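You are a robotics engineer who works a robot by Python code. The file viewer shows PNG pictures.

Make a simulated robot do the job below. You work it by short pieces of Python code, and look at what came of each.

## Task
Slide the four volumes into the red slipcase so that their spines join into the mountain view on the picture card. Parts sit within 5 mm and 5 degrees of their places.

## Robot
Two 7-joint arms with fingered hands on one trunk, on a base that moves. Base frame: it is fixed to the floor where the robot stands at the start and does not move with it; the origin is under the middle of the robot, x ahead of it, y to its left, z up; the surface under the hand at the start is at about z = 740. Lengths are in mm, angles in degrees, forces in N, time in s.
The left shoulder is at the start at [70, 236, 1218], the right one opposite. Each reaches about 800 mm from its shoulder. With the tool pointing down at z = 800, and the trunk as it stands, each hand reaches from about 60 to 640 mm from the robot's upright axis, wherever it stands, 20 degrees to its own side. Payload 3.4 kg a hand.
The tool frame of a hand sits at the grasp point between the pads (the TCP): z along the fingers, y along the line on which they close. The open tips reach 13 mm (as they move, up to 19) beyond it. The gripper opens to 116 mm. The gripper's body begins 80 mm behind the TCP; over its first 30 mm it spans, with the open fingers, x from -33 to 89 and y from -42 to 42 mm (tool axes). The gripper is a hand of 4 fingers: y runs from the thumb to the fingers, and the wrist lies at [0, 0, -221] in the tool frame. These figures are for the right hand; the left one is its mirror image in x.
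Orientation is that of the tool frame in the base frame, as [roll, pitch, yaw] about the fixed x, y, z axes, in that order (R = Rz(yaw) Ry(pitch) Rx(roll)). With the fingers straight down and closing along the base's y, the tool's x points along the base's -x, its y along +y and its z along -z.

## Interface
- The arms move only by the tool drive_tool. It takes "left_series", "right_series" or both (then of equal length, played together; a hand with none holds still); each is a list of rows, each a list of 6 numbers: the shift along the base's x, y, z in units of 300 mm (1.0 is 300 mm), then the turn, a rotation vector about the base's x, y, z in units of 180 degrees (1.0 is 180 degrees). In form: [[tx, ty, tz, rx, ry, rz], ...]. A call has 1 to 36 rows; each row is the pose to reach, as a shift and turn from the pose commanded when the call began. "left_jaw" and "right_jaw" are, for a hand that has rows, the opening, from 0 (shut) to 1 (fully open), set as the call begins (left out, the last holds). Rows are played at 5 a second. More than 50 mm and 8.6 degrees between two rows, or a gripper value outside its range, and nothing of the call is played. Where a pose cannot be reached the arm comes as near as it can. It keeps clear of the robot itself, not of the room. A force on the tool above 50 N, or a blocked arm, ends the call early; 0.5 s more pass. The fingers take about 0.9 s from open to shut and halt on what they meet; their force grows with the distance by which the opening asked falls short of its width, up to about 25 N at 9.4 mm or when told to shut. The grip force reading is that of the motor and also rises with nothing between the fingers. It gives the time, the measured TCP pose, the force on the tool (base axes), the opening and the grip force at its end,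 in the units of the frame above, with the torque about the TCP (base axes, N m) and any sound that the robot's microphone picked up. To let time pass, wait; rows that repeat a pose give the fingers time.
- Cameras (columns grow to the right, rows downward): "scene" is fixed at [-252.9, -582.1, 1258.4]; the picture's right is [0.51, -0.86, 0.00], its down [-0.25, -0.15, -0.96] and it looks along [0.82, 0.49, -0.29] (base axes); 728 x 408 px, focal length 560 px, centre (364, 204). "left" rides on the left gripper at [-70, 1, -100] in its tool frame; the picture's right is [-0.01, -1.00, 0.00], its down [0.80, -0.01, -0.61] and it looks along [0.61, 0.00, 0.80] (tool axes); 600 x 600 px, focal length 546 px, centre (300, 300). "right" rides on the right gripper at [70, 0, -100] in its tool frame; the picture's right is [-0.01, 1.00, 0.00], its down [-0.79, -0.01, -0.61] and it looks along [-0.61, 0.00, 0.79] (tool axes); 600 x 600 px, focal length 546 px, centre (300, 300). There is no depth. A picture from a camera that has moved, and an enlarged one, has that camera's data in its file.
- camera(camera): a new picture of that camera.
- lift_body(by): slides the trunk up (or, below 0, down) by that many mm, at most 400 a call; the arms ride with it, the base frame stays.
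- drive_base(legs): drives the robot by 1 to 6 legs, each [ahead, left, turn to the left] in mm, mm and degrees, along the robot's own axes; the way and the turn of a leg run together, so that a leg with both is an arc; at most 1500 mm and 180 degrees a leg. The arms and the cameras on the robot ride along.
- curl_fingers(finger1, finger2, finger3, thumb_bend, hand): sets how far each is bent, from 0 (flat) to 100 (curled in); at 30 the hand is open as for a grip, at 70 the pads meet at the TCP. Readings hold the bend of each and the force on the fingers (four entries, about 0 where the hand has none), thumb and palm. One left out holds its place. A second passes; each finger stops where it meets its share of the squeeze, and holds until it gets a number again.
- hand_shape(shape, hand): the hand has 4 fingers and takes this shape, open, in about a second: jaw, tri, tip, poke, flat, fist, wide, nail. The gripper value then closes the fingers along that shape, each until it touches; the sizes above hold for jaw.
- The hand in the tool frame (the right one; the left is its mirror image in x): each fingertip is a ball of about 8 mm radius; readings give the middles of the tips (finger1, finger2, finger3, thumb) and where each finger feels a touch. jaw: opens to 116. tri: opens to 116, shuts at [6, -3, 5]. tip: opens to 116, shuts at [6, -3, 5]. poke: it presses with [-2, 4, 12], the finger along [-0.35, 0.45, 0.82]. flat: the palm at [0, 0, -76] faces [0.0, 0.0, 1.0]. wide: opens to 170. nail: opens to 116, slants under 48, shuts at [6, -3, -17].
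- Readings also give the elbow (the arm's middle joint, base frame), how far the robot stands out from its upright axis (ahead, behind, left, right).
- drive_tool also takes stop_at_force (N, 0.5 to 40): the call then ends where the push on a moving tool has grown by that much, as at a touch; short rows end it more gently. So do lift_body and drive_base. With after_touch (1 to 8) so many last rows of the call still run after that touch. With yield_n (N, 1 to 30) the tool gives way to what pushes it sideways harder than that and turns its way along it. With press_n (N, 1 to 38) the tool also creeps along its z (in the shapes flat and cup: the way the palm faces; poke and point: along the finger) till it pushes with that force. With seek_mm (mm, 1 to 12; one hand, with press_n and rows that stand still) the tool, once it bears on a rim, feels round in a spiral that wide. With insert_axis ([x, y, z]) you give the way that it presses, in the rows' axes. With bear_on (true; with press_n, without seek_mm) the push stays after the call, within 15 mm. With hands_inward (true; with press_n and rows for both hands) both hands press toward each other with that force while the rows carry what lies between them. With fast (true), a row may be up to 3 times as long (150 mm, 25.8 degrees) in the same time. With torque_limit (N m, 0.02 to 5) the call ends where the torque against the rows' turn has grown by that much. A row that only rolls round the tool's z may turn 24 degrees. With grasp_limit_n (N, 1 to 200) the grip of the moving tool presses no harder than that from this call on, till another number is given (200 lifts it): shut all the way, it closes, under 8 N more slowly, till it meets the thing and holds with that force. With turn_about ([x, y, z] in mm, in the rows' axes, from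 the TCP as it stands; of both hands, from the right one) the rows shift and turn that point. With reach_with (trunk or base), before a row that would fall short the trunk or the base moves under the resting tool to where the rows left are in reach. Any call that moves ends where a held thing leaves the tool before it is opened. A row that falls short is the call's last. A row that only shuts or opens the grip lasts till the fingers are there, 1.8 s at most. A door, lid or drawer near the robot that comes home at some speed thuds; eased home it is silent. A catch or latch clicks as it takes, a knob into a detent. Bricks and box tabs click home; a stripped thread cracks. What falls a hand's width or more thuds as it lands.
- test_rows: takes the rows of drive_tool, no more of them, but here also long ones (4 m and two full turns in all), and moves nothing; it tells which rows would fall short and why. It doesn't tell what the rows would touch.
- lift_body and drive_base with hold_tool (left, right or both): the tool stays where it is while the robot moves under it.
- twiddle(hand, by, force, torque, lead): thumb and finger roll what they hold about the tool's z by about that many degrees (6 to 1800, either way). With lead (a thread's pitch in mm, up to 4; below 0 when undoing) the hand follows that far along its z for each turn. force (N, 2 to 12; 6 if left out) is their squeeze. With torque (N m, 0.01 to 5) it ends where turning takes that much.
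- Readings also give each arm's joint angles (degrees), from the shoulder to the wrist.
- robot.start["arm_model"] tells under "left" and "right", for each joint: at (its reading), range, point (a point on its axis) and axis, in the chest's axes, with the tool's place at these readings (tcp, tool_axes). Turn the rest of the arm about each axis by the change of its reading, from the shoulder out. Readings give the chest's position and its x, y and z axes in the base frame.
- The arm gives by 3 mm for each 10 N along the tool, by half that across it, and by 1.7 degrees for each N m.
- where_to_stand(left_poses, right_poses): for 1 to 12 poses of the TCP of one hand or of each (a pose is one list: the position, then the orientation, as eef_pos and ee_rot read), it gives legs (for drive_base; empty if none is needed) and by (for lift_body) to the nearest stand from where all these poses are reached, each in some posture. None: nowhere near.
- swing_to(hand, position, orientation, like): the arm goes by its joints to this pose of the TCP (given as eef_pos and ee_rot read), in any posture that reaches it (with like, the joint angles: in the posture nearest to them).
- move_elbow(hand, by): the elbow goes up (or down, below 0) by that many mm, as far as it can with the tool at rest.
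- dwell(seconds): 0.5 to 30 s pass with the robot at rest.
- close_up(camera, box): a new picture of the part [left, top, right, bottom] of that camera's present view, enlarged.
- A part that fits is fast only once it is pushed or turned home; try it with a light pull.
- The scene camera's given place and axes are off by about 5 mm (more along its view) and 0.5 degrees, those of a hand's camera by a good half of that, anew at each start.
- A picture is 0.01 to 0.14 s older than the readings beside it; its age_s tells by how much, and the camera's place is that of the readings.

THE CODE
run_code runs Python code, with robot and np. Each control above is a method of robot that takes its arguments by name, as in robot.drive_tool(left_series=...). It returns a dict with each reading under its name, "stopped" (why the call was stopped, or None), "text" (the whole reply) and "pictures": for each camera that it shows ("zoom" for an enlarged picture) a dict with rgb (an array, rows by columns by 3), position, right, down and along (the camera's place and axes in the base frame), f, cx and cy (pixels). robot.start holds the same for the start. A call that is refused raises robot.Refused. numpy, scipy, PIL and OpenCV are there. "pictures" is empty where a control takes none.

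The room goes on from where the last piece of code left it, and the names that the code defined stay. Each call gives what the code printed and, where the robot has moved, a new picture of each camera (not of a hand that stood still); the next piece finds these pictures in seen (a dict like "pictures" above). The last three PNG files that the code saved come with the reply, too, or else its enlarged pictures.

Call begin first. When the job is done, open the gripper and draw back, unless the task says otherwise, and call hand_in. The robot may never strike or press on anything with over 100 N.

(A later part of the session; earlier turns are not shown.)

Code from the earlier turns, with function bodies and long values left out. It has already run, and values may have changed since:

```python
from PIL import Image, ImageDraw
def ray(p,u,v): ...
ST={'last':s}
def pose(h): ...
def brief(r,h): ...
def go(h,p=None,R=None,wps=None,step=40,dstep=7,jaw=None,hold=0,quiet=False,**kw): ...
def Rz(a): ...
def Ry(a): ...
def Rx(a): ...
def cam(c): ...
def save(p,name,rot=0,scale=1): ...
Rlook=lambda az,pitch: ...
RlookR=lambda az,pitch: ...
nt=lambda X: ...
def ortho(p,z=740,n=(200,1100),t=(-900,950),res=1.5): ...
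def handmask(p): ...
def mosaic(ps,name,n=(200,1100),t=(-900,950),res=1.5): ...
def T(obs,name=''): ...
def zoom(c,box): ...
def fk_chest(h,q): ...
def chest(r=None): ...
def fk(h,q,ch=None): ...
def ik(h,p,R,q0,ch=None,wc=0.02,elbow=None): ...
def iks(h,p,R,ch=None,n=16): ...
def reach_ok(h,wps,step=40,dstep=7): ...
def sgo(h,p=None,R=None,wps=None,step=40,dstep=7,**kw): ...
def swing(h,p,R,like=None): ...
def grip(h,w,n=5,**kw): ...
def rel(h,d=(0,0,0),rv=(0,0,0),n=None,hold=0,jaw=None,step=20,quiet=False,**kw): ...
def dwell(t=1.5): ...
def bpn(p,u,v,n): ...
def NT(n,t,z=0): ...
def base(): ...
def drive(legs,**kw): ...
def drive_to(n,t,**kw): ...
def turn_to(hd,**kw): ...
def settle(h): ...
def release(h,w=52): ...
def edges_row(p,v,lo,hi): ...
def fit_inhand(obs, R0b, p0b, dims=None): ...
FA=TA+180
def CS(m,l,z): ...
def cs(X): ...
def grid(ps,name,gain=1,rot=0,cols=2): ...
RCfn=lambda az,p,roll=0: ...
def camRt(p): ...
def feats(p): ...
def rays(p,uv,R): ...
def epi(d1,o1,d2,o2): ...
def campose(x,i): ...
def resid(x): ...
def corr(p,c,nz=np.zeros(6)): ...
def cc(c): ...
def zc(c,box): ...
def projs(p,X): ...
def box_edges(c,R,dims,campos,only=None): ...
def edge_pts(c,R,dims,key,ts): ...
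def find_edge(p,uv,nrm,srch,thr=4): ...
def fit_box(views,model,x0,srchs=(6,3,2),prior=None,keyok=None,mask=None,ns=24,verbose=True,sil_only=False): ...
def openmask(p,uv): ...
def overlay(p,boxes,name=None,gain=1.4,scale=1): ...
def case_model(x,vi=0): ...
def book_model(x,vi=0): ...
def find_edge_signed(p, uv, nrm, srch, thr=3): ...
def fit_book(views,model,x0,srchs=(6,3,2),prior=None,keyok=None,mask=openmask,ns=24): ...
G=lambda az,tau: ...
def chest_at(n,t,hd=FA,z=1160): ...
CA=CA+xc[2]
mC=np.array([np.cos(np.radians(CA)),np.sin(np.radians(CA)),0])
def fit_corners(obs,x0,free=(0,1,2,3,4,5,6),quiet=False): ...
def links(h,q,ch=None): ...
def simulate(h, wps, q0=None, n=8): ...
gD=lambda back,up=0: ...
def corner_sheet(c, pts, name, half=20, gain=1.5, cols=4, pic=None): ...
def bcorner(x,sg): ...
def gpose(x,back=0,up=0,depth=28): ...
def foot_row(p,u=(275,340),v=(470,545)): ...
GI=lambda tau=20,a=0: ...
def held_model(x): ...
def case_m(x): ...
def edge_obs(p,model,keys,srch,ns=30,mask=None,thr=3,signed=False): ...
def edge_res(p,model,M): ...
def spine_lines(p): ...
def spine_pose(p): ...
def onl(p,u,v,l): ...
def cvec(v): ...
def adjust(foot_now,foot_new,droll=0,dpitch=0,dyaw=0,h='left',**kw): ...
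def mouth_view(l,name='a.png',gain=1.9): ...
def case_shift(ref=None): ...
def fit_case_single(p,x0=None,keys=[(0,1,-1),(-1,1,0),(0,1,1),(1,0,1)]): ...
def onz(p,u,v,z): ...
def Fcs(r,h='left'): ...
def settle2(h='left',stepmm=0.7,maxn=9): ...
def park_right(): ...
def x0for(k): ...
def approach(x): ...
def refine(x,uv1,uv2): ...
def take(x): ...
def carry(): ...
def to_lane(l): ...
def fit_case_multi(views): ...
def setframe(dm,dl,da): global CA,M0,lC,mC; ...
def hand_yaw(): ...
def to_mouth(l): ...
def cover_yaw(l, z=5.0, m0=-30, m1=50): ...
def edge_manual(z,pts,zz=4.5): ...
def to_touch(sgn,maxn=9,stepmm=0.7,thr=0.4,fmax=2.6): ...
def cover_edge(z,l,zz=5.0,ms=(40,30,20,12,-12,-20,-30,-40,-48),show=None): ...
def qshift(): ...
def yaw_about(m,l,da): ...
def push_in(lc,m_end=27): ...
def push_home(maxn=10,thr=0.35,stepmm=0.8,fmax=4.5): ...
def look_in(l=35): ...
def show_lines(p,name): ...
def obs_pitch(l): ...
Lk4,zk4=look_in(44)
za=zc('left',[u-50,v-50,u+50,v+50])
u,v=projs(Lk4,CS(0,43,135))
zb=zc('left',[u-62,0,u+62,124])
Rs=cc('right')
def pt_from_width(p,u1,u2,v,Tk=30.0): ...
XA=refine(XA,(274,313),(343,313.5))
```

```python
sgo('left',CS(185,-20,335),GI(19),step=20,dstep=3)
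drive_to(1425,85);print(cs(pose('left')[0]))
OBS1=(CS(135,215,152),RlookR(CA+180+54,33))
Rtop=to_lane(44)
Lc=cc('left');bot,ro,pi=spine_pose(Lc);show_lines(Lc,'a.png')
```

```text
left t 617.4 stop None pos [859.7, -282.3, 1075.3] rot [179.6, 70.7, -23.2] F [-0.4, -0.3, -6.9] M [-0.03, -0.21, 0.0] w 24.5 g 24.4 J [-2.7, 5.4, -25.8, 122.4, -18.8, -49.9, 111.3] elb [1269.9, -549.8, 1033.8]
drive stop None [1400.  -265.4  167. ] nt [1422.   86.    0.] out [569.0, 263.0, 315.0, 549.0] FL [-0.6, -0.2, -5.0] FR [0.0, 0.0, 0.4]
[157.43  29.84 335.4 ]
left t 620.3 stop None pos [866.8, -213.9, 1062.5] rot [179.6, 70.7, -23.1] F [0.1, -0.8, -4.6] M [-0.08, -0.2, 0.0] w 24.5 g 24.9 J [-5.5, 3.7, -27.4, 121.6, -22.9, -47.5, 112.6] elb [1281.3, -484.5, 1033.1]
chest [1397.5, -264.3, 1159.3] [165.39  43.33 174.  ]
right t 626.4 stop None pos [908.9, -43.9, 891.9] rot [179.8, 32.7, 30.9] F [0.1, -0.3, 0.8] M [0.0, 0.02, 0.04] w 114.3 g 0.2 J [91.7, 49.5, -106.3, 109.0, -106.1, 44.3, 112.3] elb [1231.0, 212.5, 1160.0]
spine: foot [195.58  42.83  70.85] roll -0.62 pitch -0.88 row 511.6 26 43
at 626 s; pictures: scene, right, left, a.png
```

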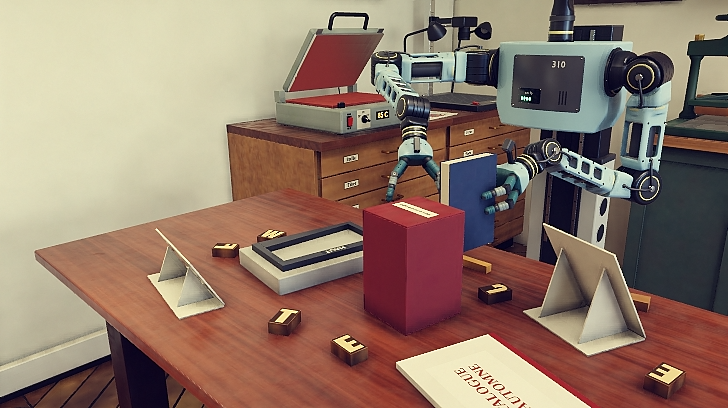

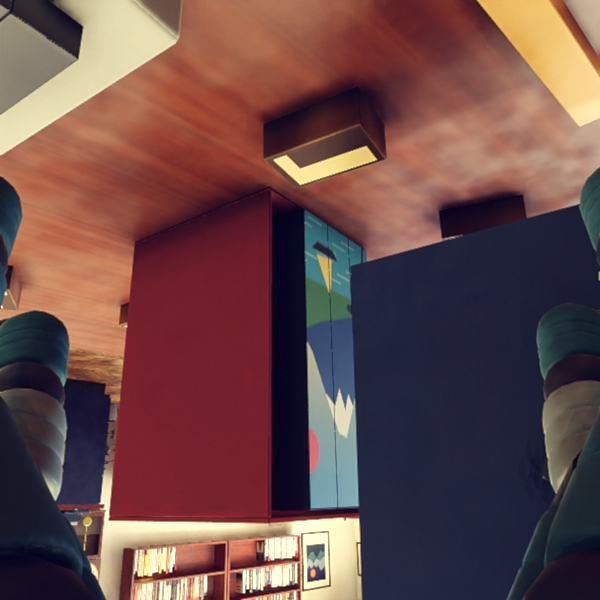

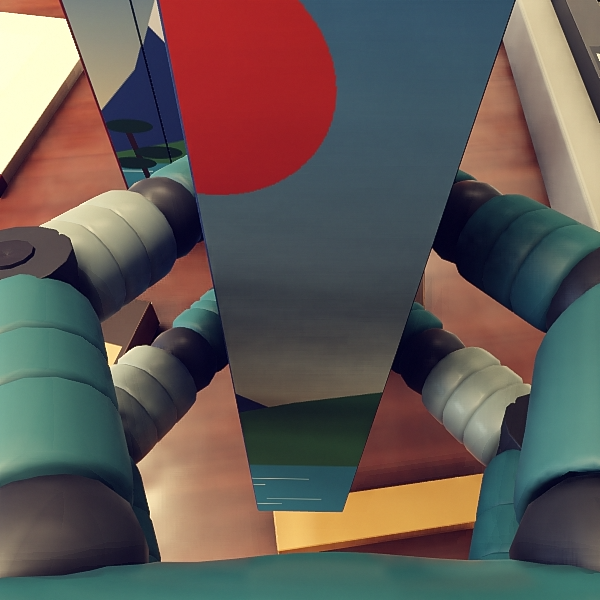

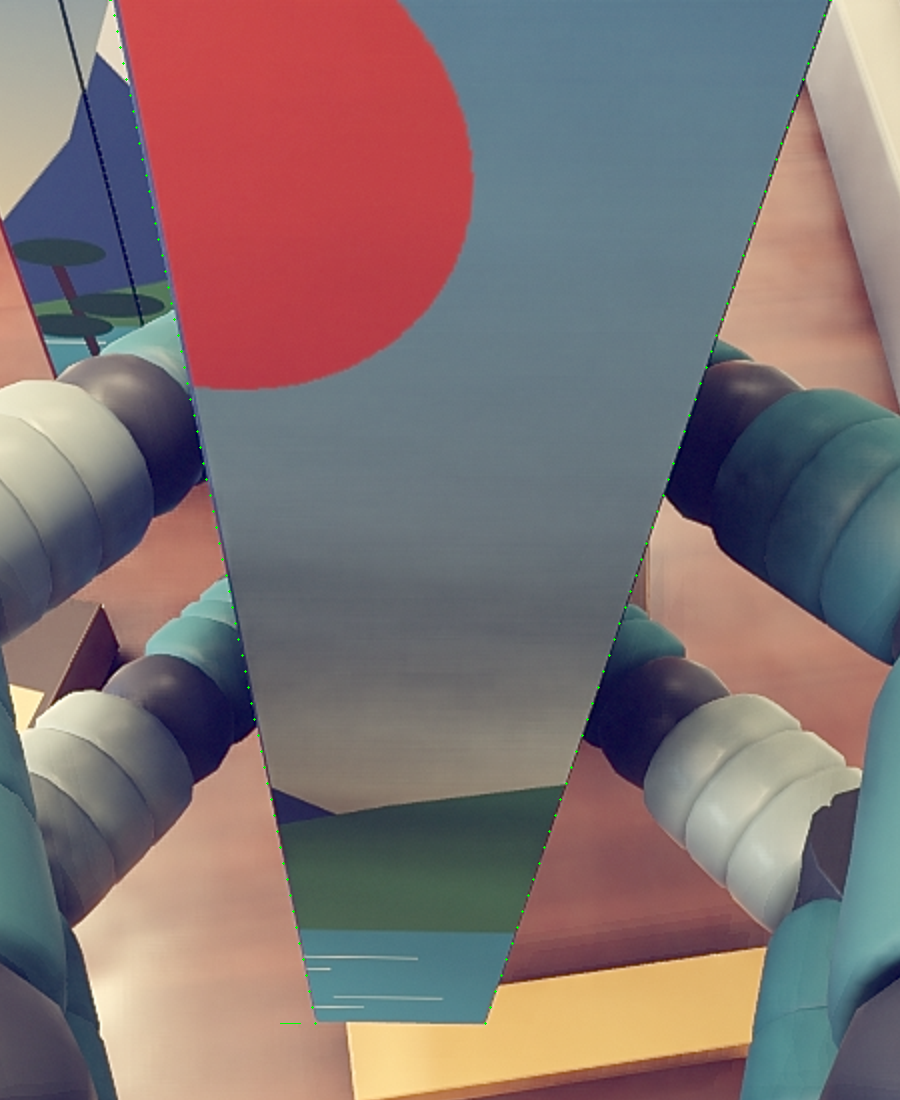

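```python
REF2=zoom('scene',[340,185,480,345])
print('hand yaw',hand_yaw())
adjust(bot,[158,44,30],-ro,-pi,-hand_yaw()+0.3,step=8,hold=2)
Lc=cc('left');bot,ro,pi=spine_pose(Lc);p=cs(pose('left')[0]);print(p,hand_yaw())
r=rel('left',cvec([121-p[0],0,108-p[2]]),step=4,hold=3,stop_at_force=3);print(cs(pose('left')[0]),Fcs(r))
bot,ro,pi=spine_pose(cc('left'))
O1,ZZ=mouth_view(59);save(O1,'b.png',180)
```

```text
hand yaw 0.21879434910935913
left t 628.7 stop None pos [834.6, -199.0, 870.3] rot [-178.2, 72.1, -21.0] F [0.1, 0.1, -5.2] M [-0.09, -0.21, -0.03] w 24.8 g 25.2 J [-2.2, 1.3, -25.5, 108.1, -25.3, -36.8, 116.4] elb [1265.8, -468.7, 884.7]
spine: foot [156.11  44.22  28.93] roll -0.03 pitch 0.51 row 511.8 24 40
[129.4   45.41 130.3 ] 0.3225580047042058
left t 631.2 stop None pos [827.4, -195.3, 849.7] rot [-178.2, 72.1, -21.0] F [-0.8, -0.4, -5.8] M [-0.05, -0.21, 0.03] w 24.8 g 24.8 J [-1.1, 1.0, -25.3, 103.4, -27.2, -33.5, 119.0] elb [1262.5, -466.4, 883.7]
[121.33  46.   109.7 ] [-0.11 -0.05 -5.63]
spine: foot [148.5   45.33   8.26] roll -0.09 pitch 0.40 row 511.9 28 40
at 631 s; pictures: scene, left, a.png, b.png
```

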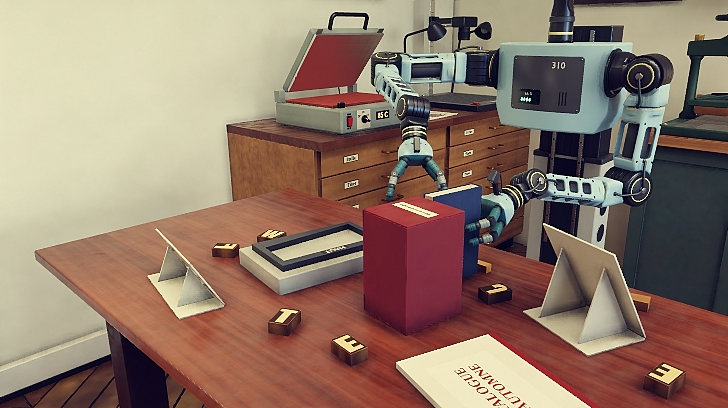

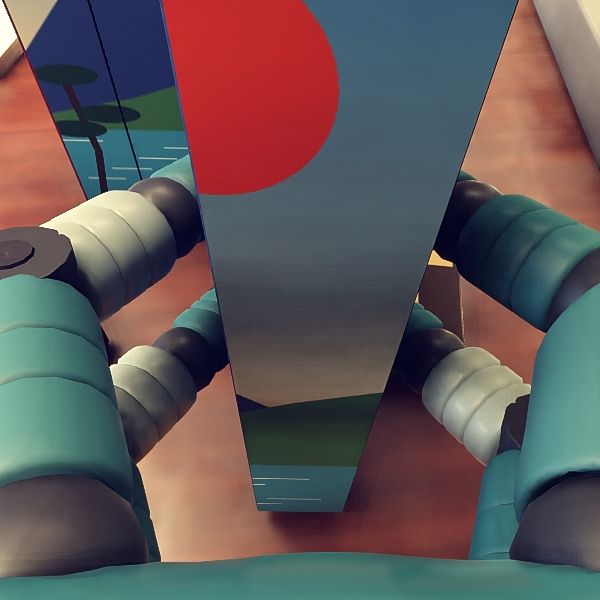

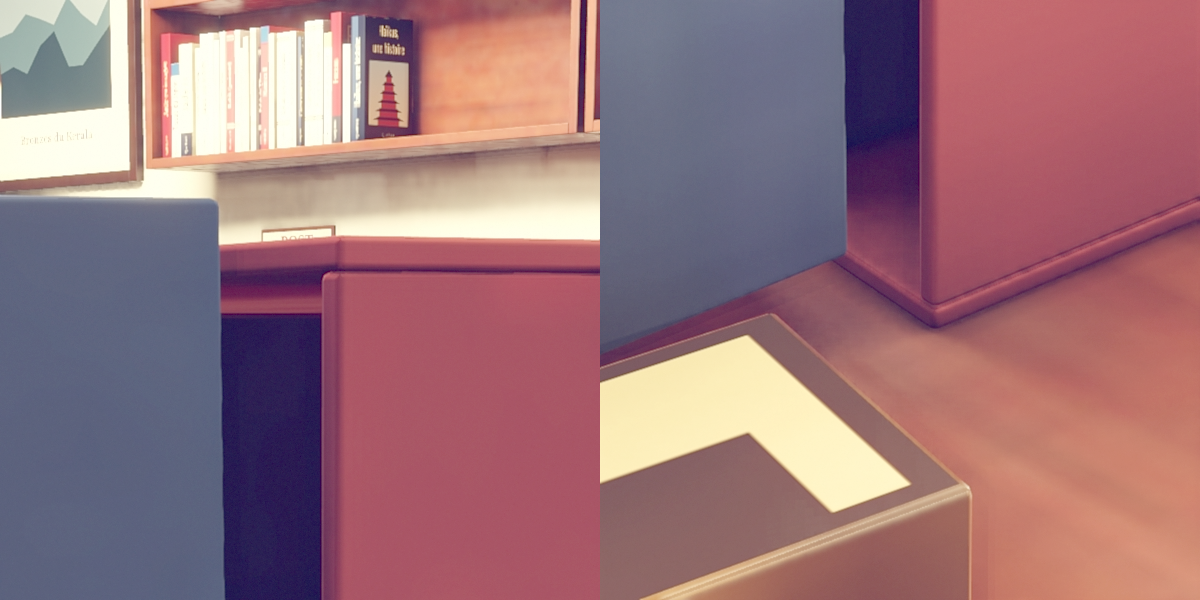

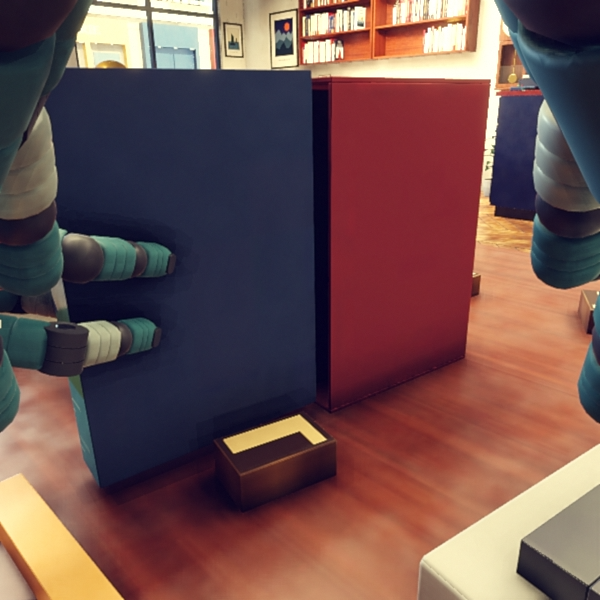

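```python
r=rel('left',cvec([-3,0,-6.6]),cvec([0,-0.35,0]),n=5,hold=3,stop_at_force=3);print(cs(pose('left')[0]),Fcs(r))
bot,ro,pi=spine_pose(cc('left'))
O1,ZZ=mouth_view(59)
TOPV=(CS(182,48,305),RlookR(CA+180+16,0))
wp=[(CS(170,215,300),RlookR(CA+180+45,10)),TOPV]
simulate('right',wp);print(reach_ok('right',wp))
```

```text
left t 633.4 stop None pos [823.5, -195.8, 844.3] rot [-178.3, 71.7, -21.1] F [0.2, -0.3, -6.1] M [-0.06, -0.23, 0.0] w 24.8 g 25.5 J [-0.5, 0.7, -25.0, 101.7, -27.0, -32.8, 119.0] elb [1259.4, -465.5, 886.7]
[117.94  44.01 104.3 ] [ 0.07  0.11 -5.63]
spine: foot [145.86  44.24   0.46] roll -0.12 pitch -0.07 row 512.0 29 39
[112.  35. -99.  98. -77.  82. 116.] 0.0 33 elbow [1120.  452. 1242.] wrist [ 955.  196. 1258.]
[ 110.   -9. -102.   49.  -66.   92.  140.] 0.0 14 elbow [1096.  247. 1243.] wrist [ 910.    6. 1266.]
True
at 633 s; pictures: scene, left, a.png
```

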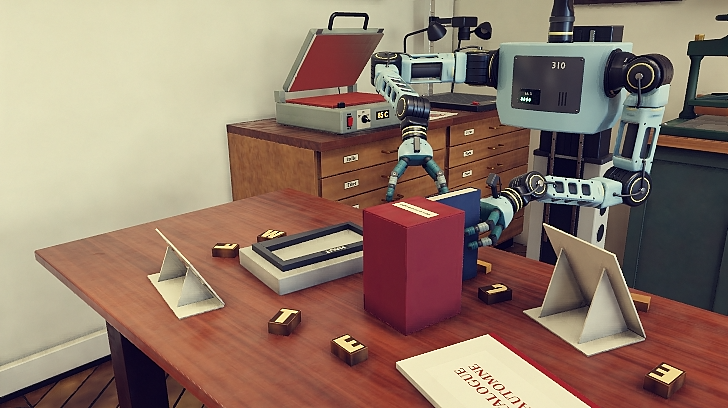

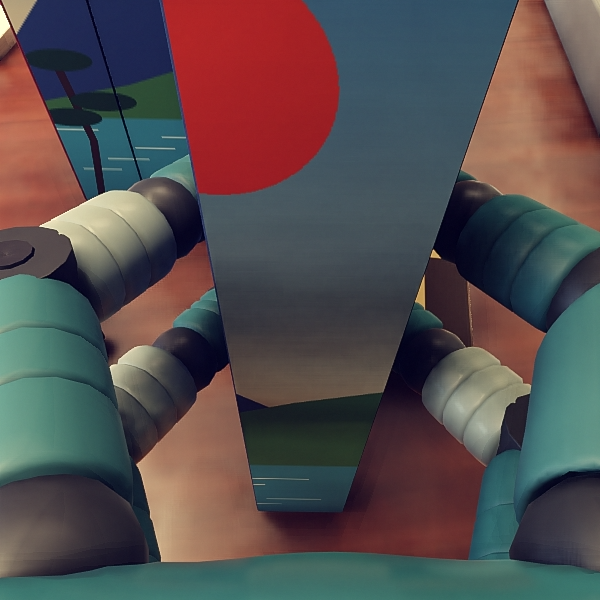

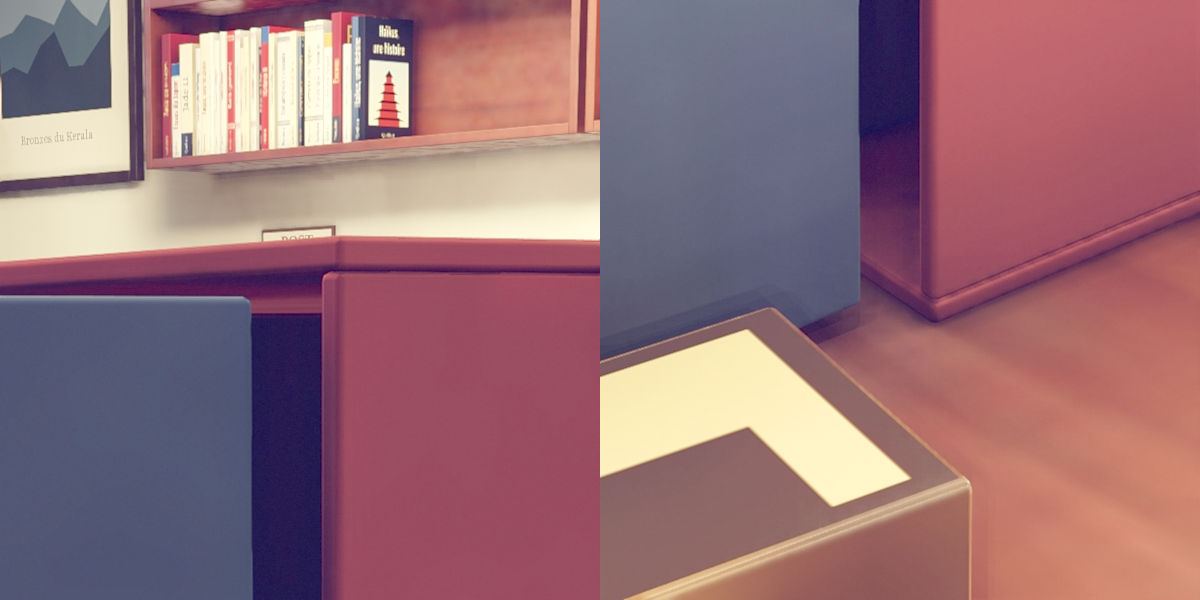

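```python
r=rel('left',cvec([-1.5,0,0.8]),cvec([0,0.08,0]),n=2,hold=3,quiet=True)
O1,ZZ=mouth_view(59,'c.png')
go('right',wps=wp,step=25,dstep=6,hold=3)
def top_view(name='a.png',gain=2.2,pts=((3,45,203),(3,60,8))):
    p=cc('right');zs=[]
    for X in pts:
        u,v=projs(p,CS(*X));u=int(np.clip(u,50,550));v=int(np.clip(v,50,550));zs.append(zc('right',[u-50,v-50,u+50,v+50]))
    grid(zs,name,gain,180);print('camera',cs(p['position']));return p,zs
T1,TZ=top_view();save(T1,'b.png',180)
```

```text
right t 640.0 stop None pos [882.8, -218.8, 1044.4] rot [-179.5, 0.3, -6.7] F [-1.0, -0.7, -0.1] M [0.0, 0.01, 0.02] w 114.3 g 0.1 J [108.3, -8.7, -98.2, 49.3, -69.9, 93.7, 140.9] elb [1124.2, -29.3, 1238.4]
camera [251.4   66.27 400.53]
at 640 s; pictures: scene, right, c.png, a.png, b.png
```

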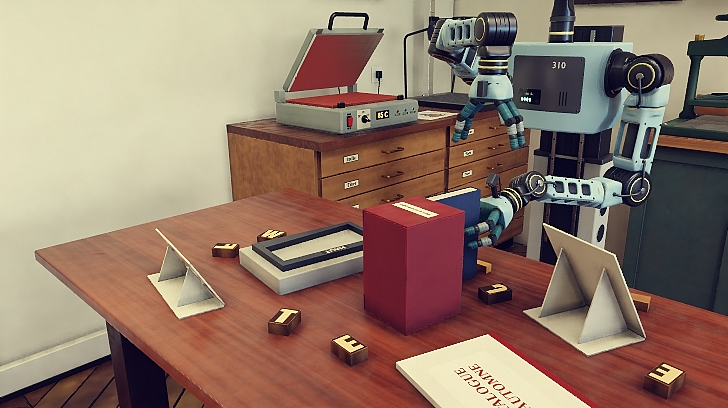

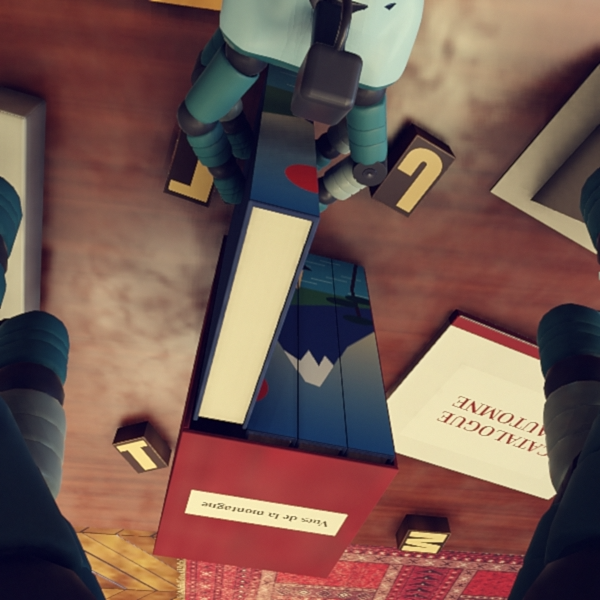

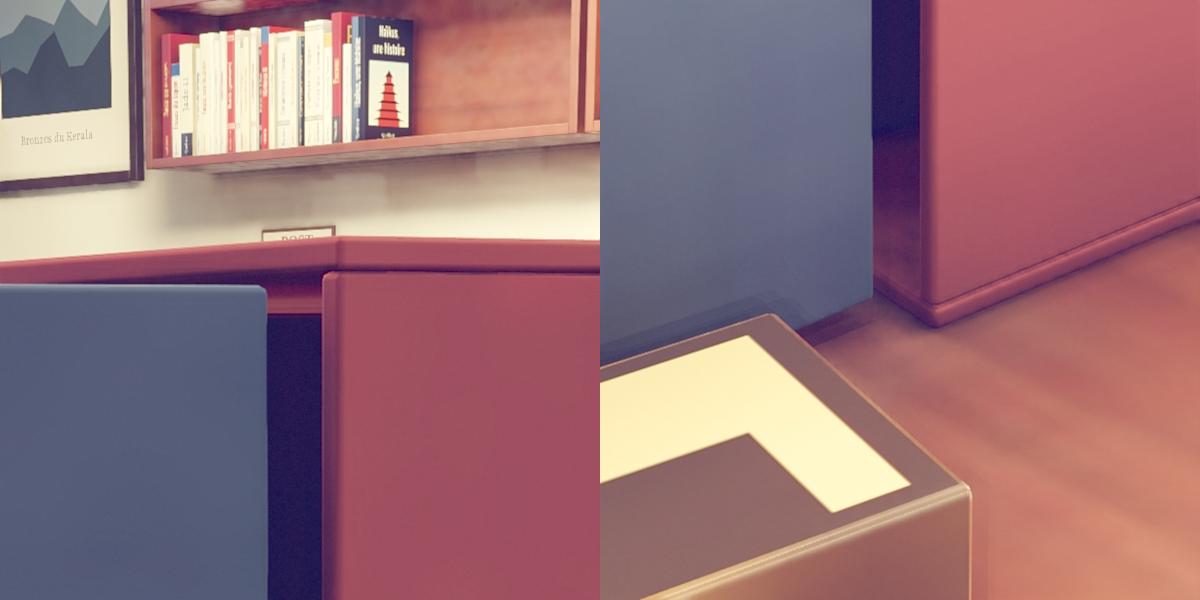

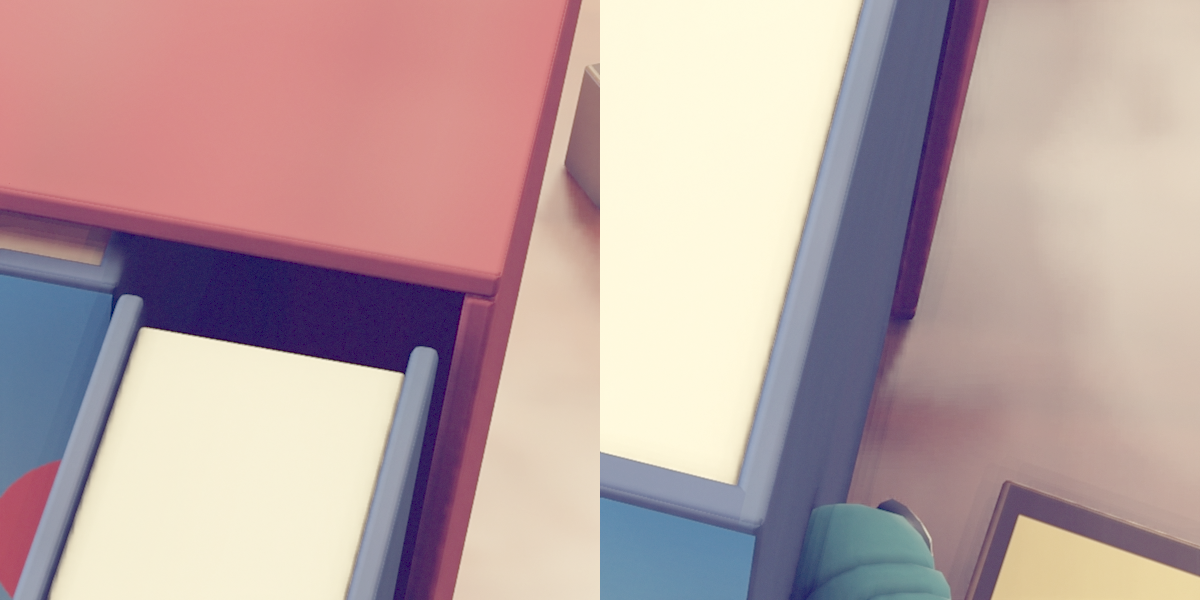

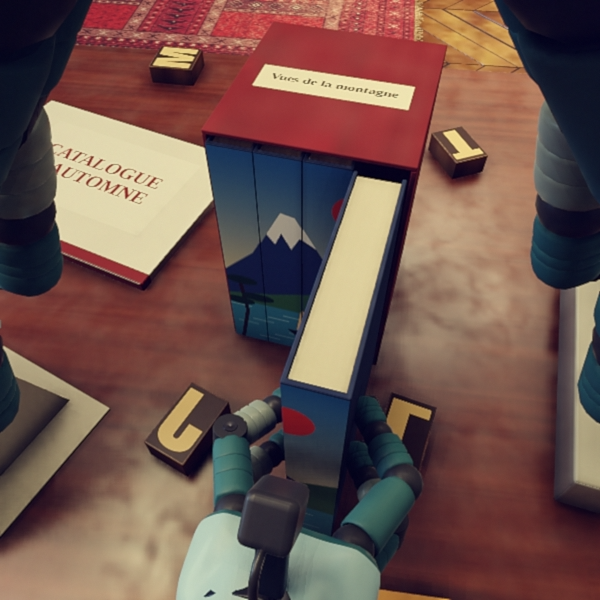

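```python
def r0(z,u,v,zz): return onz(z,600-(u%600),600-v,zz)
def rm(z,u,v,m):
    o,d=ray(z,600-(u%600),600-v);return cs(o+d*(m-cs(o)[0])/(d@mC))
zt=205.2
print('wall inner top',r0(TZ[0],466,295,zt),'outer',r0(TZ[0],495,297,zt))
print('C top right',r0(TZ[0],114,290,zt-3.6),r0(TZ[0],129,240,zt-3.6))
print('A left',r0(TZ[0],118,300,zt-1.7),r0(TZ[0],15,599,zt-1.7))
print('A right',r0(TZ[0],438,355,zt-1.7),r0(TZ[0],385,599,zt-1.7))
print('A right, spine end',r0(TZ[1],763,525,zt-1.7),r0(TZ[1],897,1,zt-1.7))
print('case top right edge',r0(TZ[0],502,280,zt+2.5),r0(TZ[0],567,1,zt+2.5),onz(T1,154,556,zt+2.5),'front edge',r0(TZ[0],1,190,zt+2.5),r0(TZ[0],495,275,zt+2.5))
print('A front right edge',[rm(TZ[1],*uv,6) for uv in[(950,1),(922,150),(893,300)]])
print('wall inner edge',[rm(TZ[1],*uv,0) for uv in[(957,1),(926,150),(896,305)]],'outer',rm(TZ[1],917,312,0))
grid([TZ[1]],'a.png',2.6,180)
im=Image.open('a.png').crop((230,0,430,400)).resize((600,1200),Image.LANCZOS);im.save('a.png')
```

```text
wall inner top [  0.87  60.19 205.2 ] outer [  0.43  62.81 205.2 ]
C top right [  4.49  27.97 201.6 ] [ -3.19  27.77 201.6 ]
A left [  8.17  29.01 203.5 ] [ 49.49  28.95 203.5 ]
A right [  7.9   58.94 203.5 ] [ 40.92  59.5  203.5 ]
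A right, spine end [146.74  58.05 203.5 ] [101.4   58.34 203.5 ]
case top right edge [  1.05  63.13 207.7 ] [-44.12  63.16 207.7 ] [-141.16   62.74  207.7 ] front edge [  0.59  15.77 207.7 ] [  0.51  62.4  207.7 ]
A front right edge [array([ 6.  , 59.6 , 80.47]), array([ 6.  , 59.8 , 48.24]), array([ 6.  , 59.92, 11.31])]
wall inner edge [array([-0.  , 60.28, 72.95]), array([ 0.  , 60.16, 39.83]), array([-0.  , 60.31,  0.68])] outer [ 0.   63.39  0.15]
at 640 s; pictures: a.png
```

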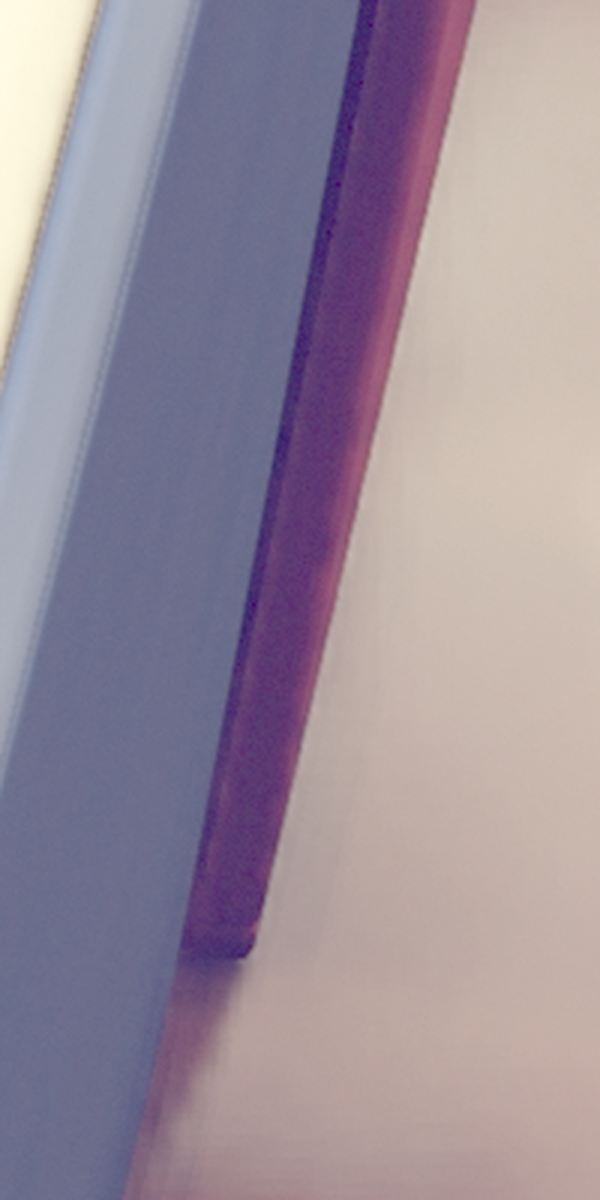

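```python
r=rel('left',cvec([0,-0.4+0.67,0]),cvec([-0.23,0,0.35]),n=2,hold=4)
T1,TZ=top_view()
def bottom_sheet(name='b.png'):
    im=Image.fromarray(np.clip((np.asarray(TZ[1]['rgb'])/255.)**(1/2.6)*255,0,255).astype(np.uint8)).rotate(180).crop((230,0,430,400)).resize((600,1200),Image.LANCZOS);im.save(name)
bottom_sheet()
```

```text
left t 642.6 stop None pos [823.1, -194.3, 843.8] rot [-178.2, 71.7, -20.9] F [-1.0, 0.6, -4.8] M [-0.08, -0.2, 0.02] w 25.2 g 24.8 J [-0.3, 0.4, -25.1, 101.4, -27.2, -32.9, 119.0] elb [1259.3, -464.0, 885.6]
camera [251.31  66.23 400.53]
at 643 s; pictures: scene, a.png, b.png
```

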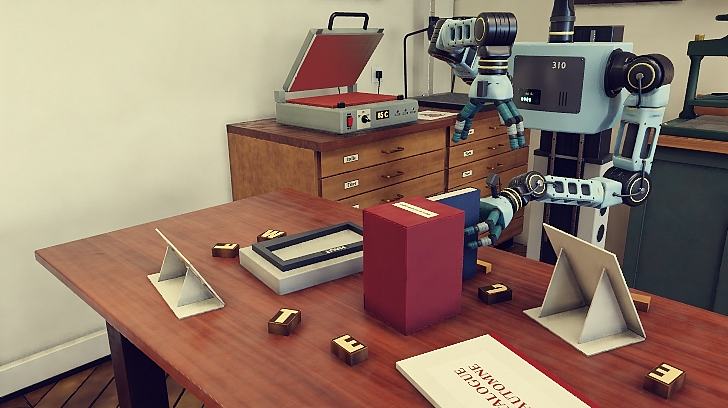

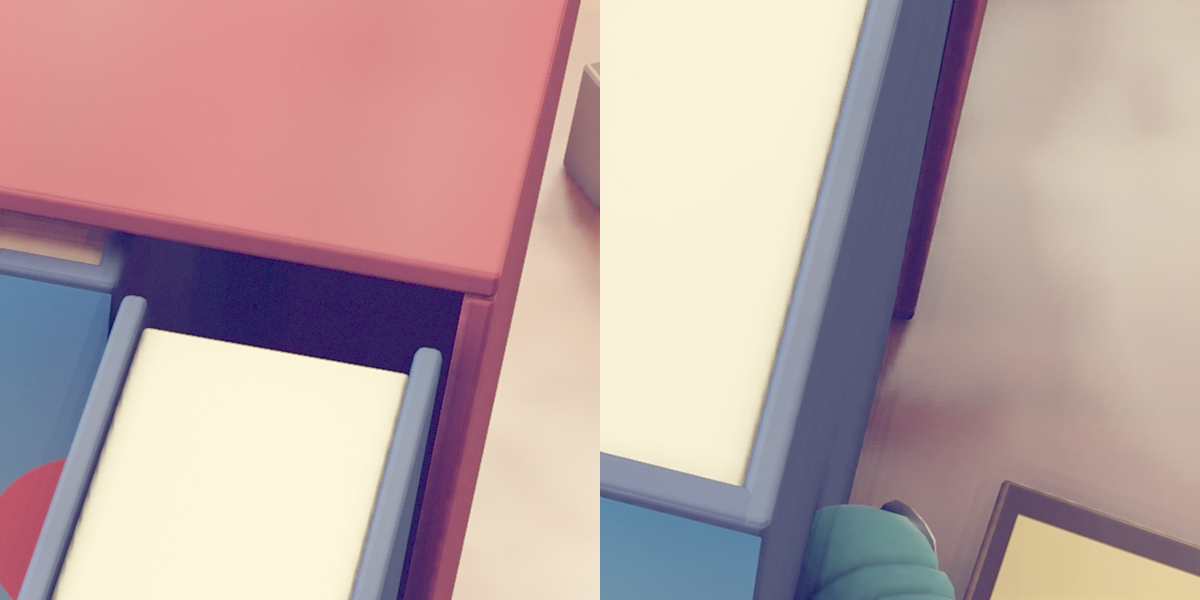

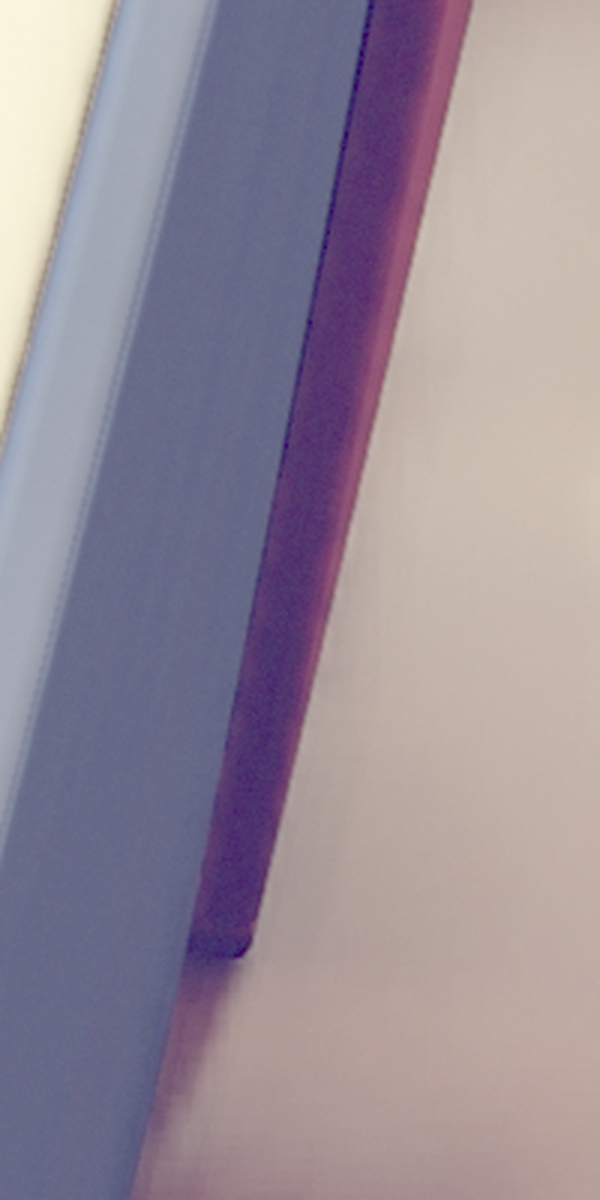

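```python
r=rel('left',cvec([-1,-0.8,0]),cvec([-0.25,0,0.1]),n=2,hold=4)
T1,TZ=top_view();bottom_sheet()
```

```text
left t 643.8 stop None pos [820.2, -194.6, 843.1] rot [-179.2, 71.4, -21.5] F [0.1, -0.5, -4.8] M [-0.12, -0.21, 0.0] w 25.2 g 24.4 J [-0.1, -0.4, -24.9, 101.0, -28.2, -33.2, 119.0] elb [1259.5, -458.3, 884.3]
camera [251.27  66.32 400.53]
at 644 s; pictures: scene, a.png, b.png
```

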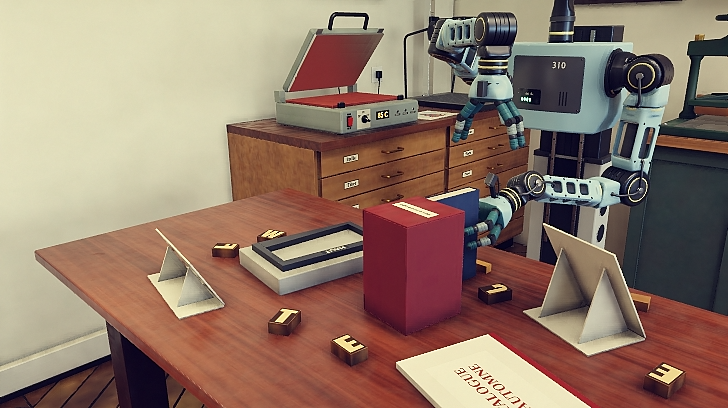

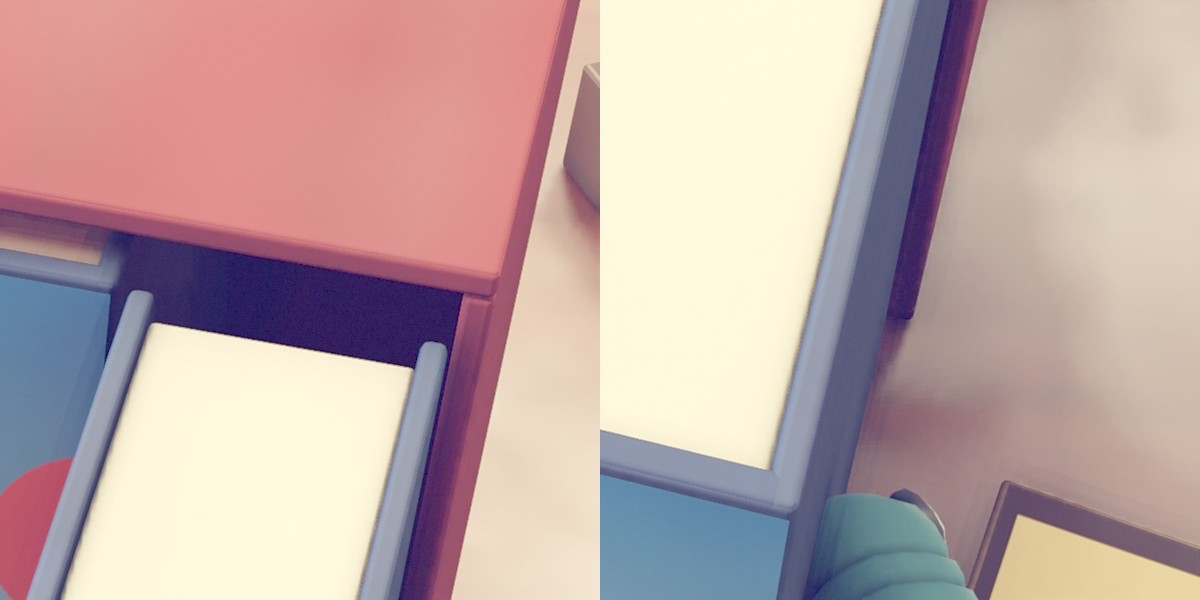

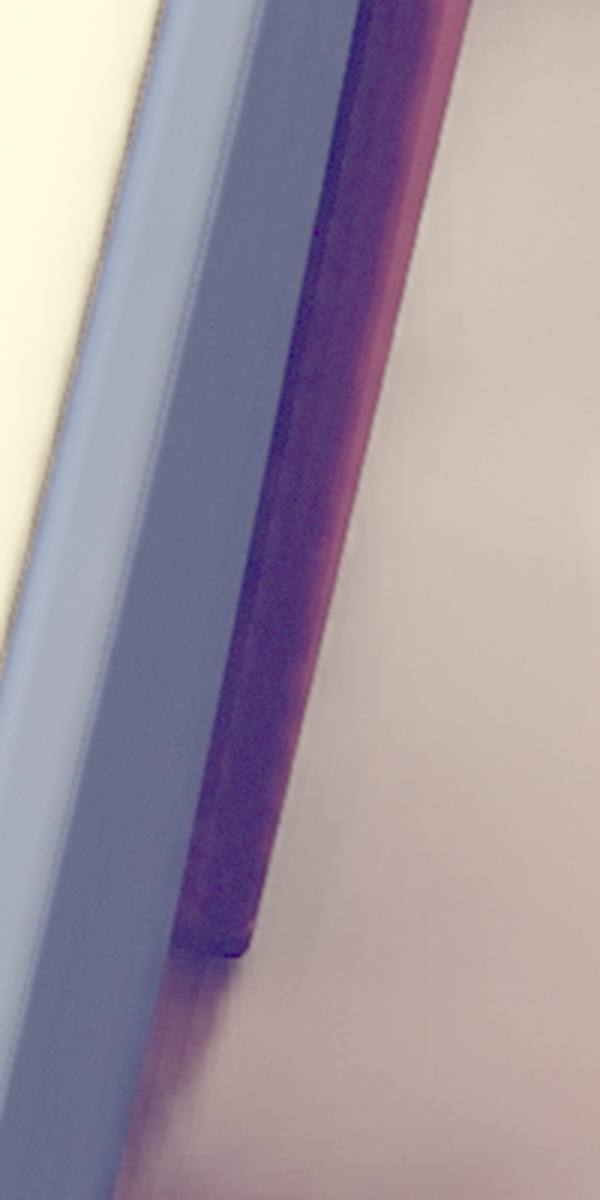

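```python
r=rel('left',cvec([-1,-0.5,0]),n=1,hold=3,quiet=True)
r=rel('left',cvec([-14,0,0]),n=14,hold=3,stop_at_force=2);print(Fcs(r),qshift().ravel())
T1,TZ=top_view();bottom_sheet()
```

```text
left t 648.3 stop None pos [808.1, -189.2, 842.5] rot [-179.4, 71.7, -21.6] F [-0.1, -0.2, -5.5] M [-0.08, -0.21, -0.02] w 25.2 g 25.1 J [2.5, -1.2, -24.3, 97.7, -27.6, -32.3, 118.8] elb [1250.5, -450.6, 886.4]
[-0.29  0.17 -5.62] [-0.1 -0.1 -0.1 -0.1]
camera [251.27  66.32 400.53]
at 648 s; pictures: scene, left, a.png, b.png
```

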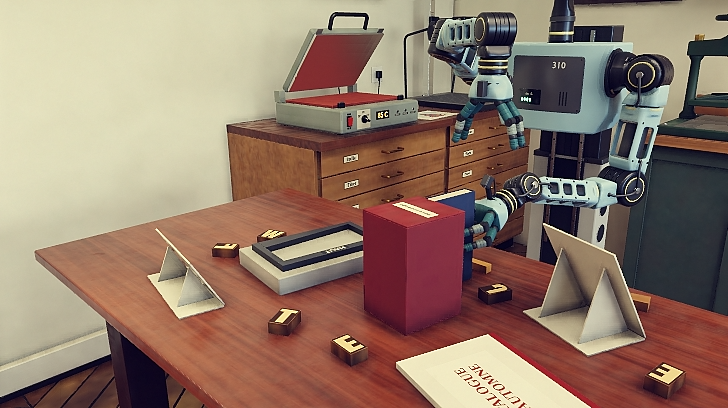

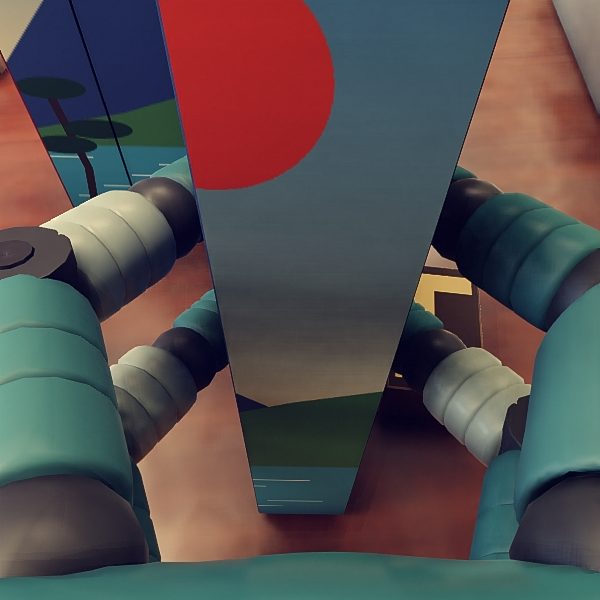

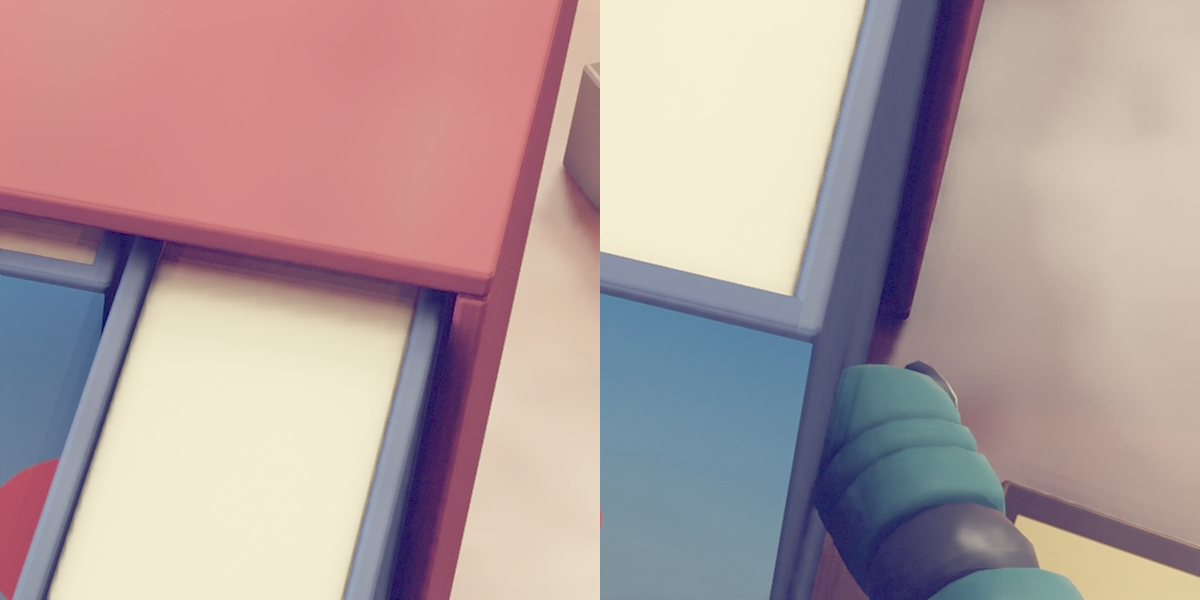

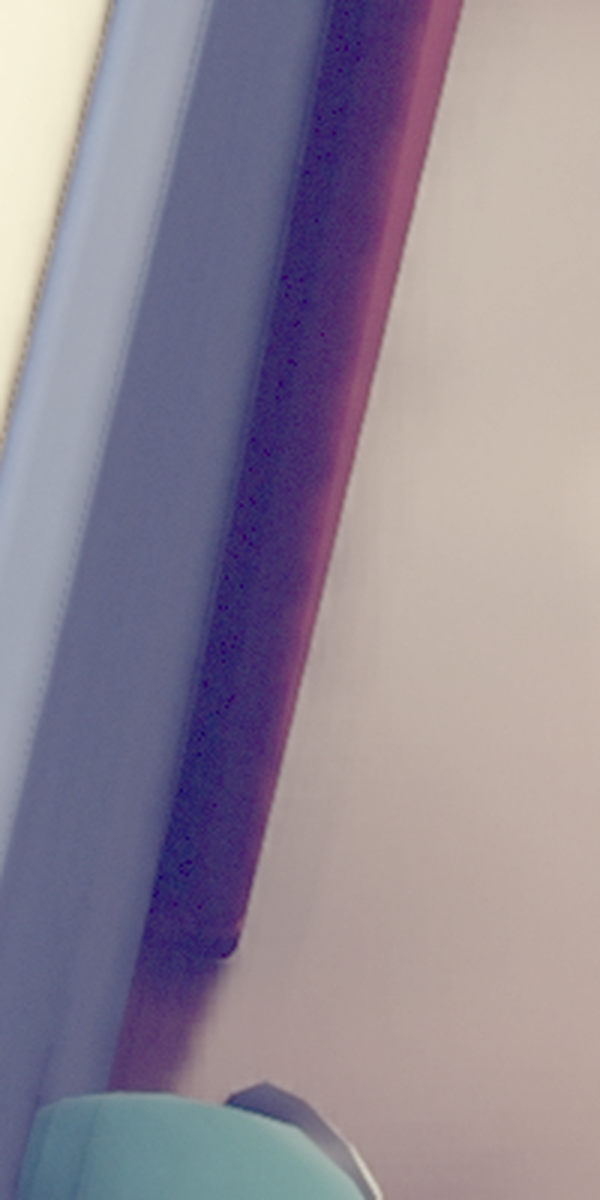

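```python
print(cs(pose('left')[0]))
r=rel('left',cvec([-34,0,0]),n=14,hold=3,stop_at_force=3.5);print(Fcs(r),qshift().ravel(),cs(pose('left')[0]))
if not r['stopped'] and Fcs(r)[0]<2.5:
    d=cs(pose('left')[0])[0]-32
    r=rel('left',cvec([-d,0,0]),n=14,hold=3,stop_at_force=3.5);print(Fcs(r),qshift().ravel(),cs(pose('left')[0]))
T1,TZ=top_view(pts=((3,45,203),(12,65,110)));save(T1,'b.png',180)
```

```text
[101.18  44.06 102.5 ]
left t 651.9 stop None pos [777.6, -176.4, 843.5] rot [-179.4, 71.7, -21.6] F [0.8, -0.2, -6.0] M [-0.07, -0.19, -0.02] w 25.2 g 24.5 J [9.1, -3.5, -23.1, 89.5, -26.8, -30.8, 118.4] elb [1216.2, -437.0, 893.0]
[ 0.21  0.06 -5.83] [ 0.  -0.2 -0.2 -0.4] [ 68.1   43.91 103.5 ]
left t 655.7 stop None pos [742.5, -162.0, 844.0] rot [-179.2, 71.6, -21.5] F [-0.3, -0.1, -5.2] M [-0.06, -0.17, 0.01] w 25.2 g 25.0 J [16.5, -6.0, -21.4, 79.5, -26.3, -28.1, 118.4] elb [1186.4, -417.3, 906.0]
[ 0.16  0.24 -5.27] [-0.5  0.2 -0.3 -0.3] [ 30.17  43.42 104.  ]
camera [251.23  66.41 400.53]
at 656 s; pictures: scene, left, a.png, b.png
```

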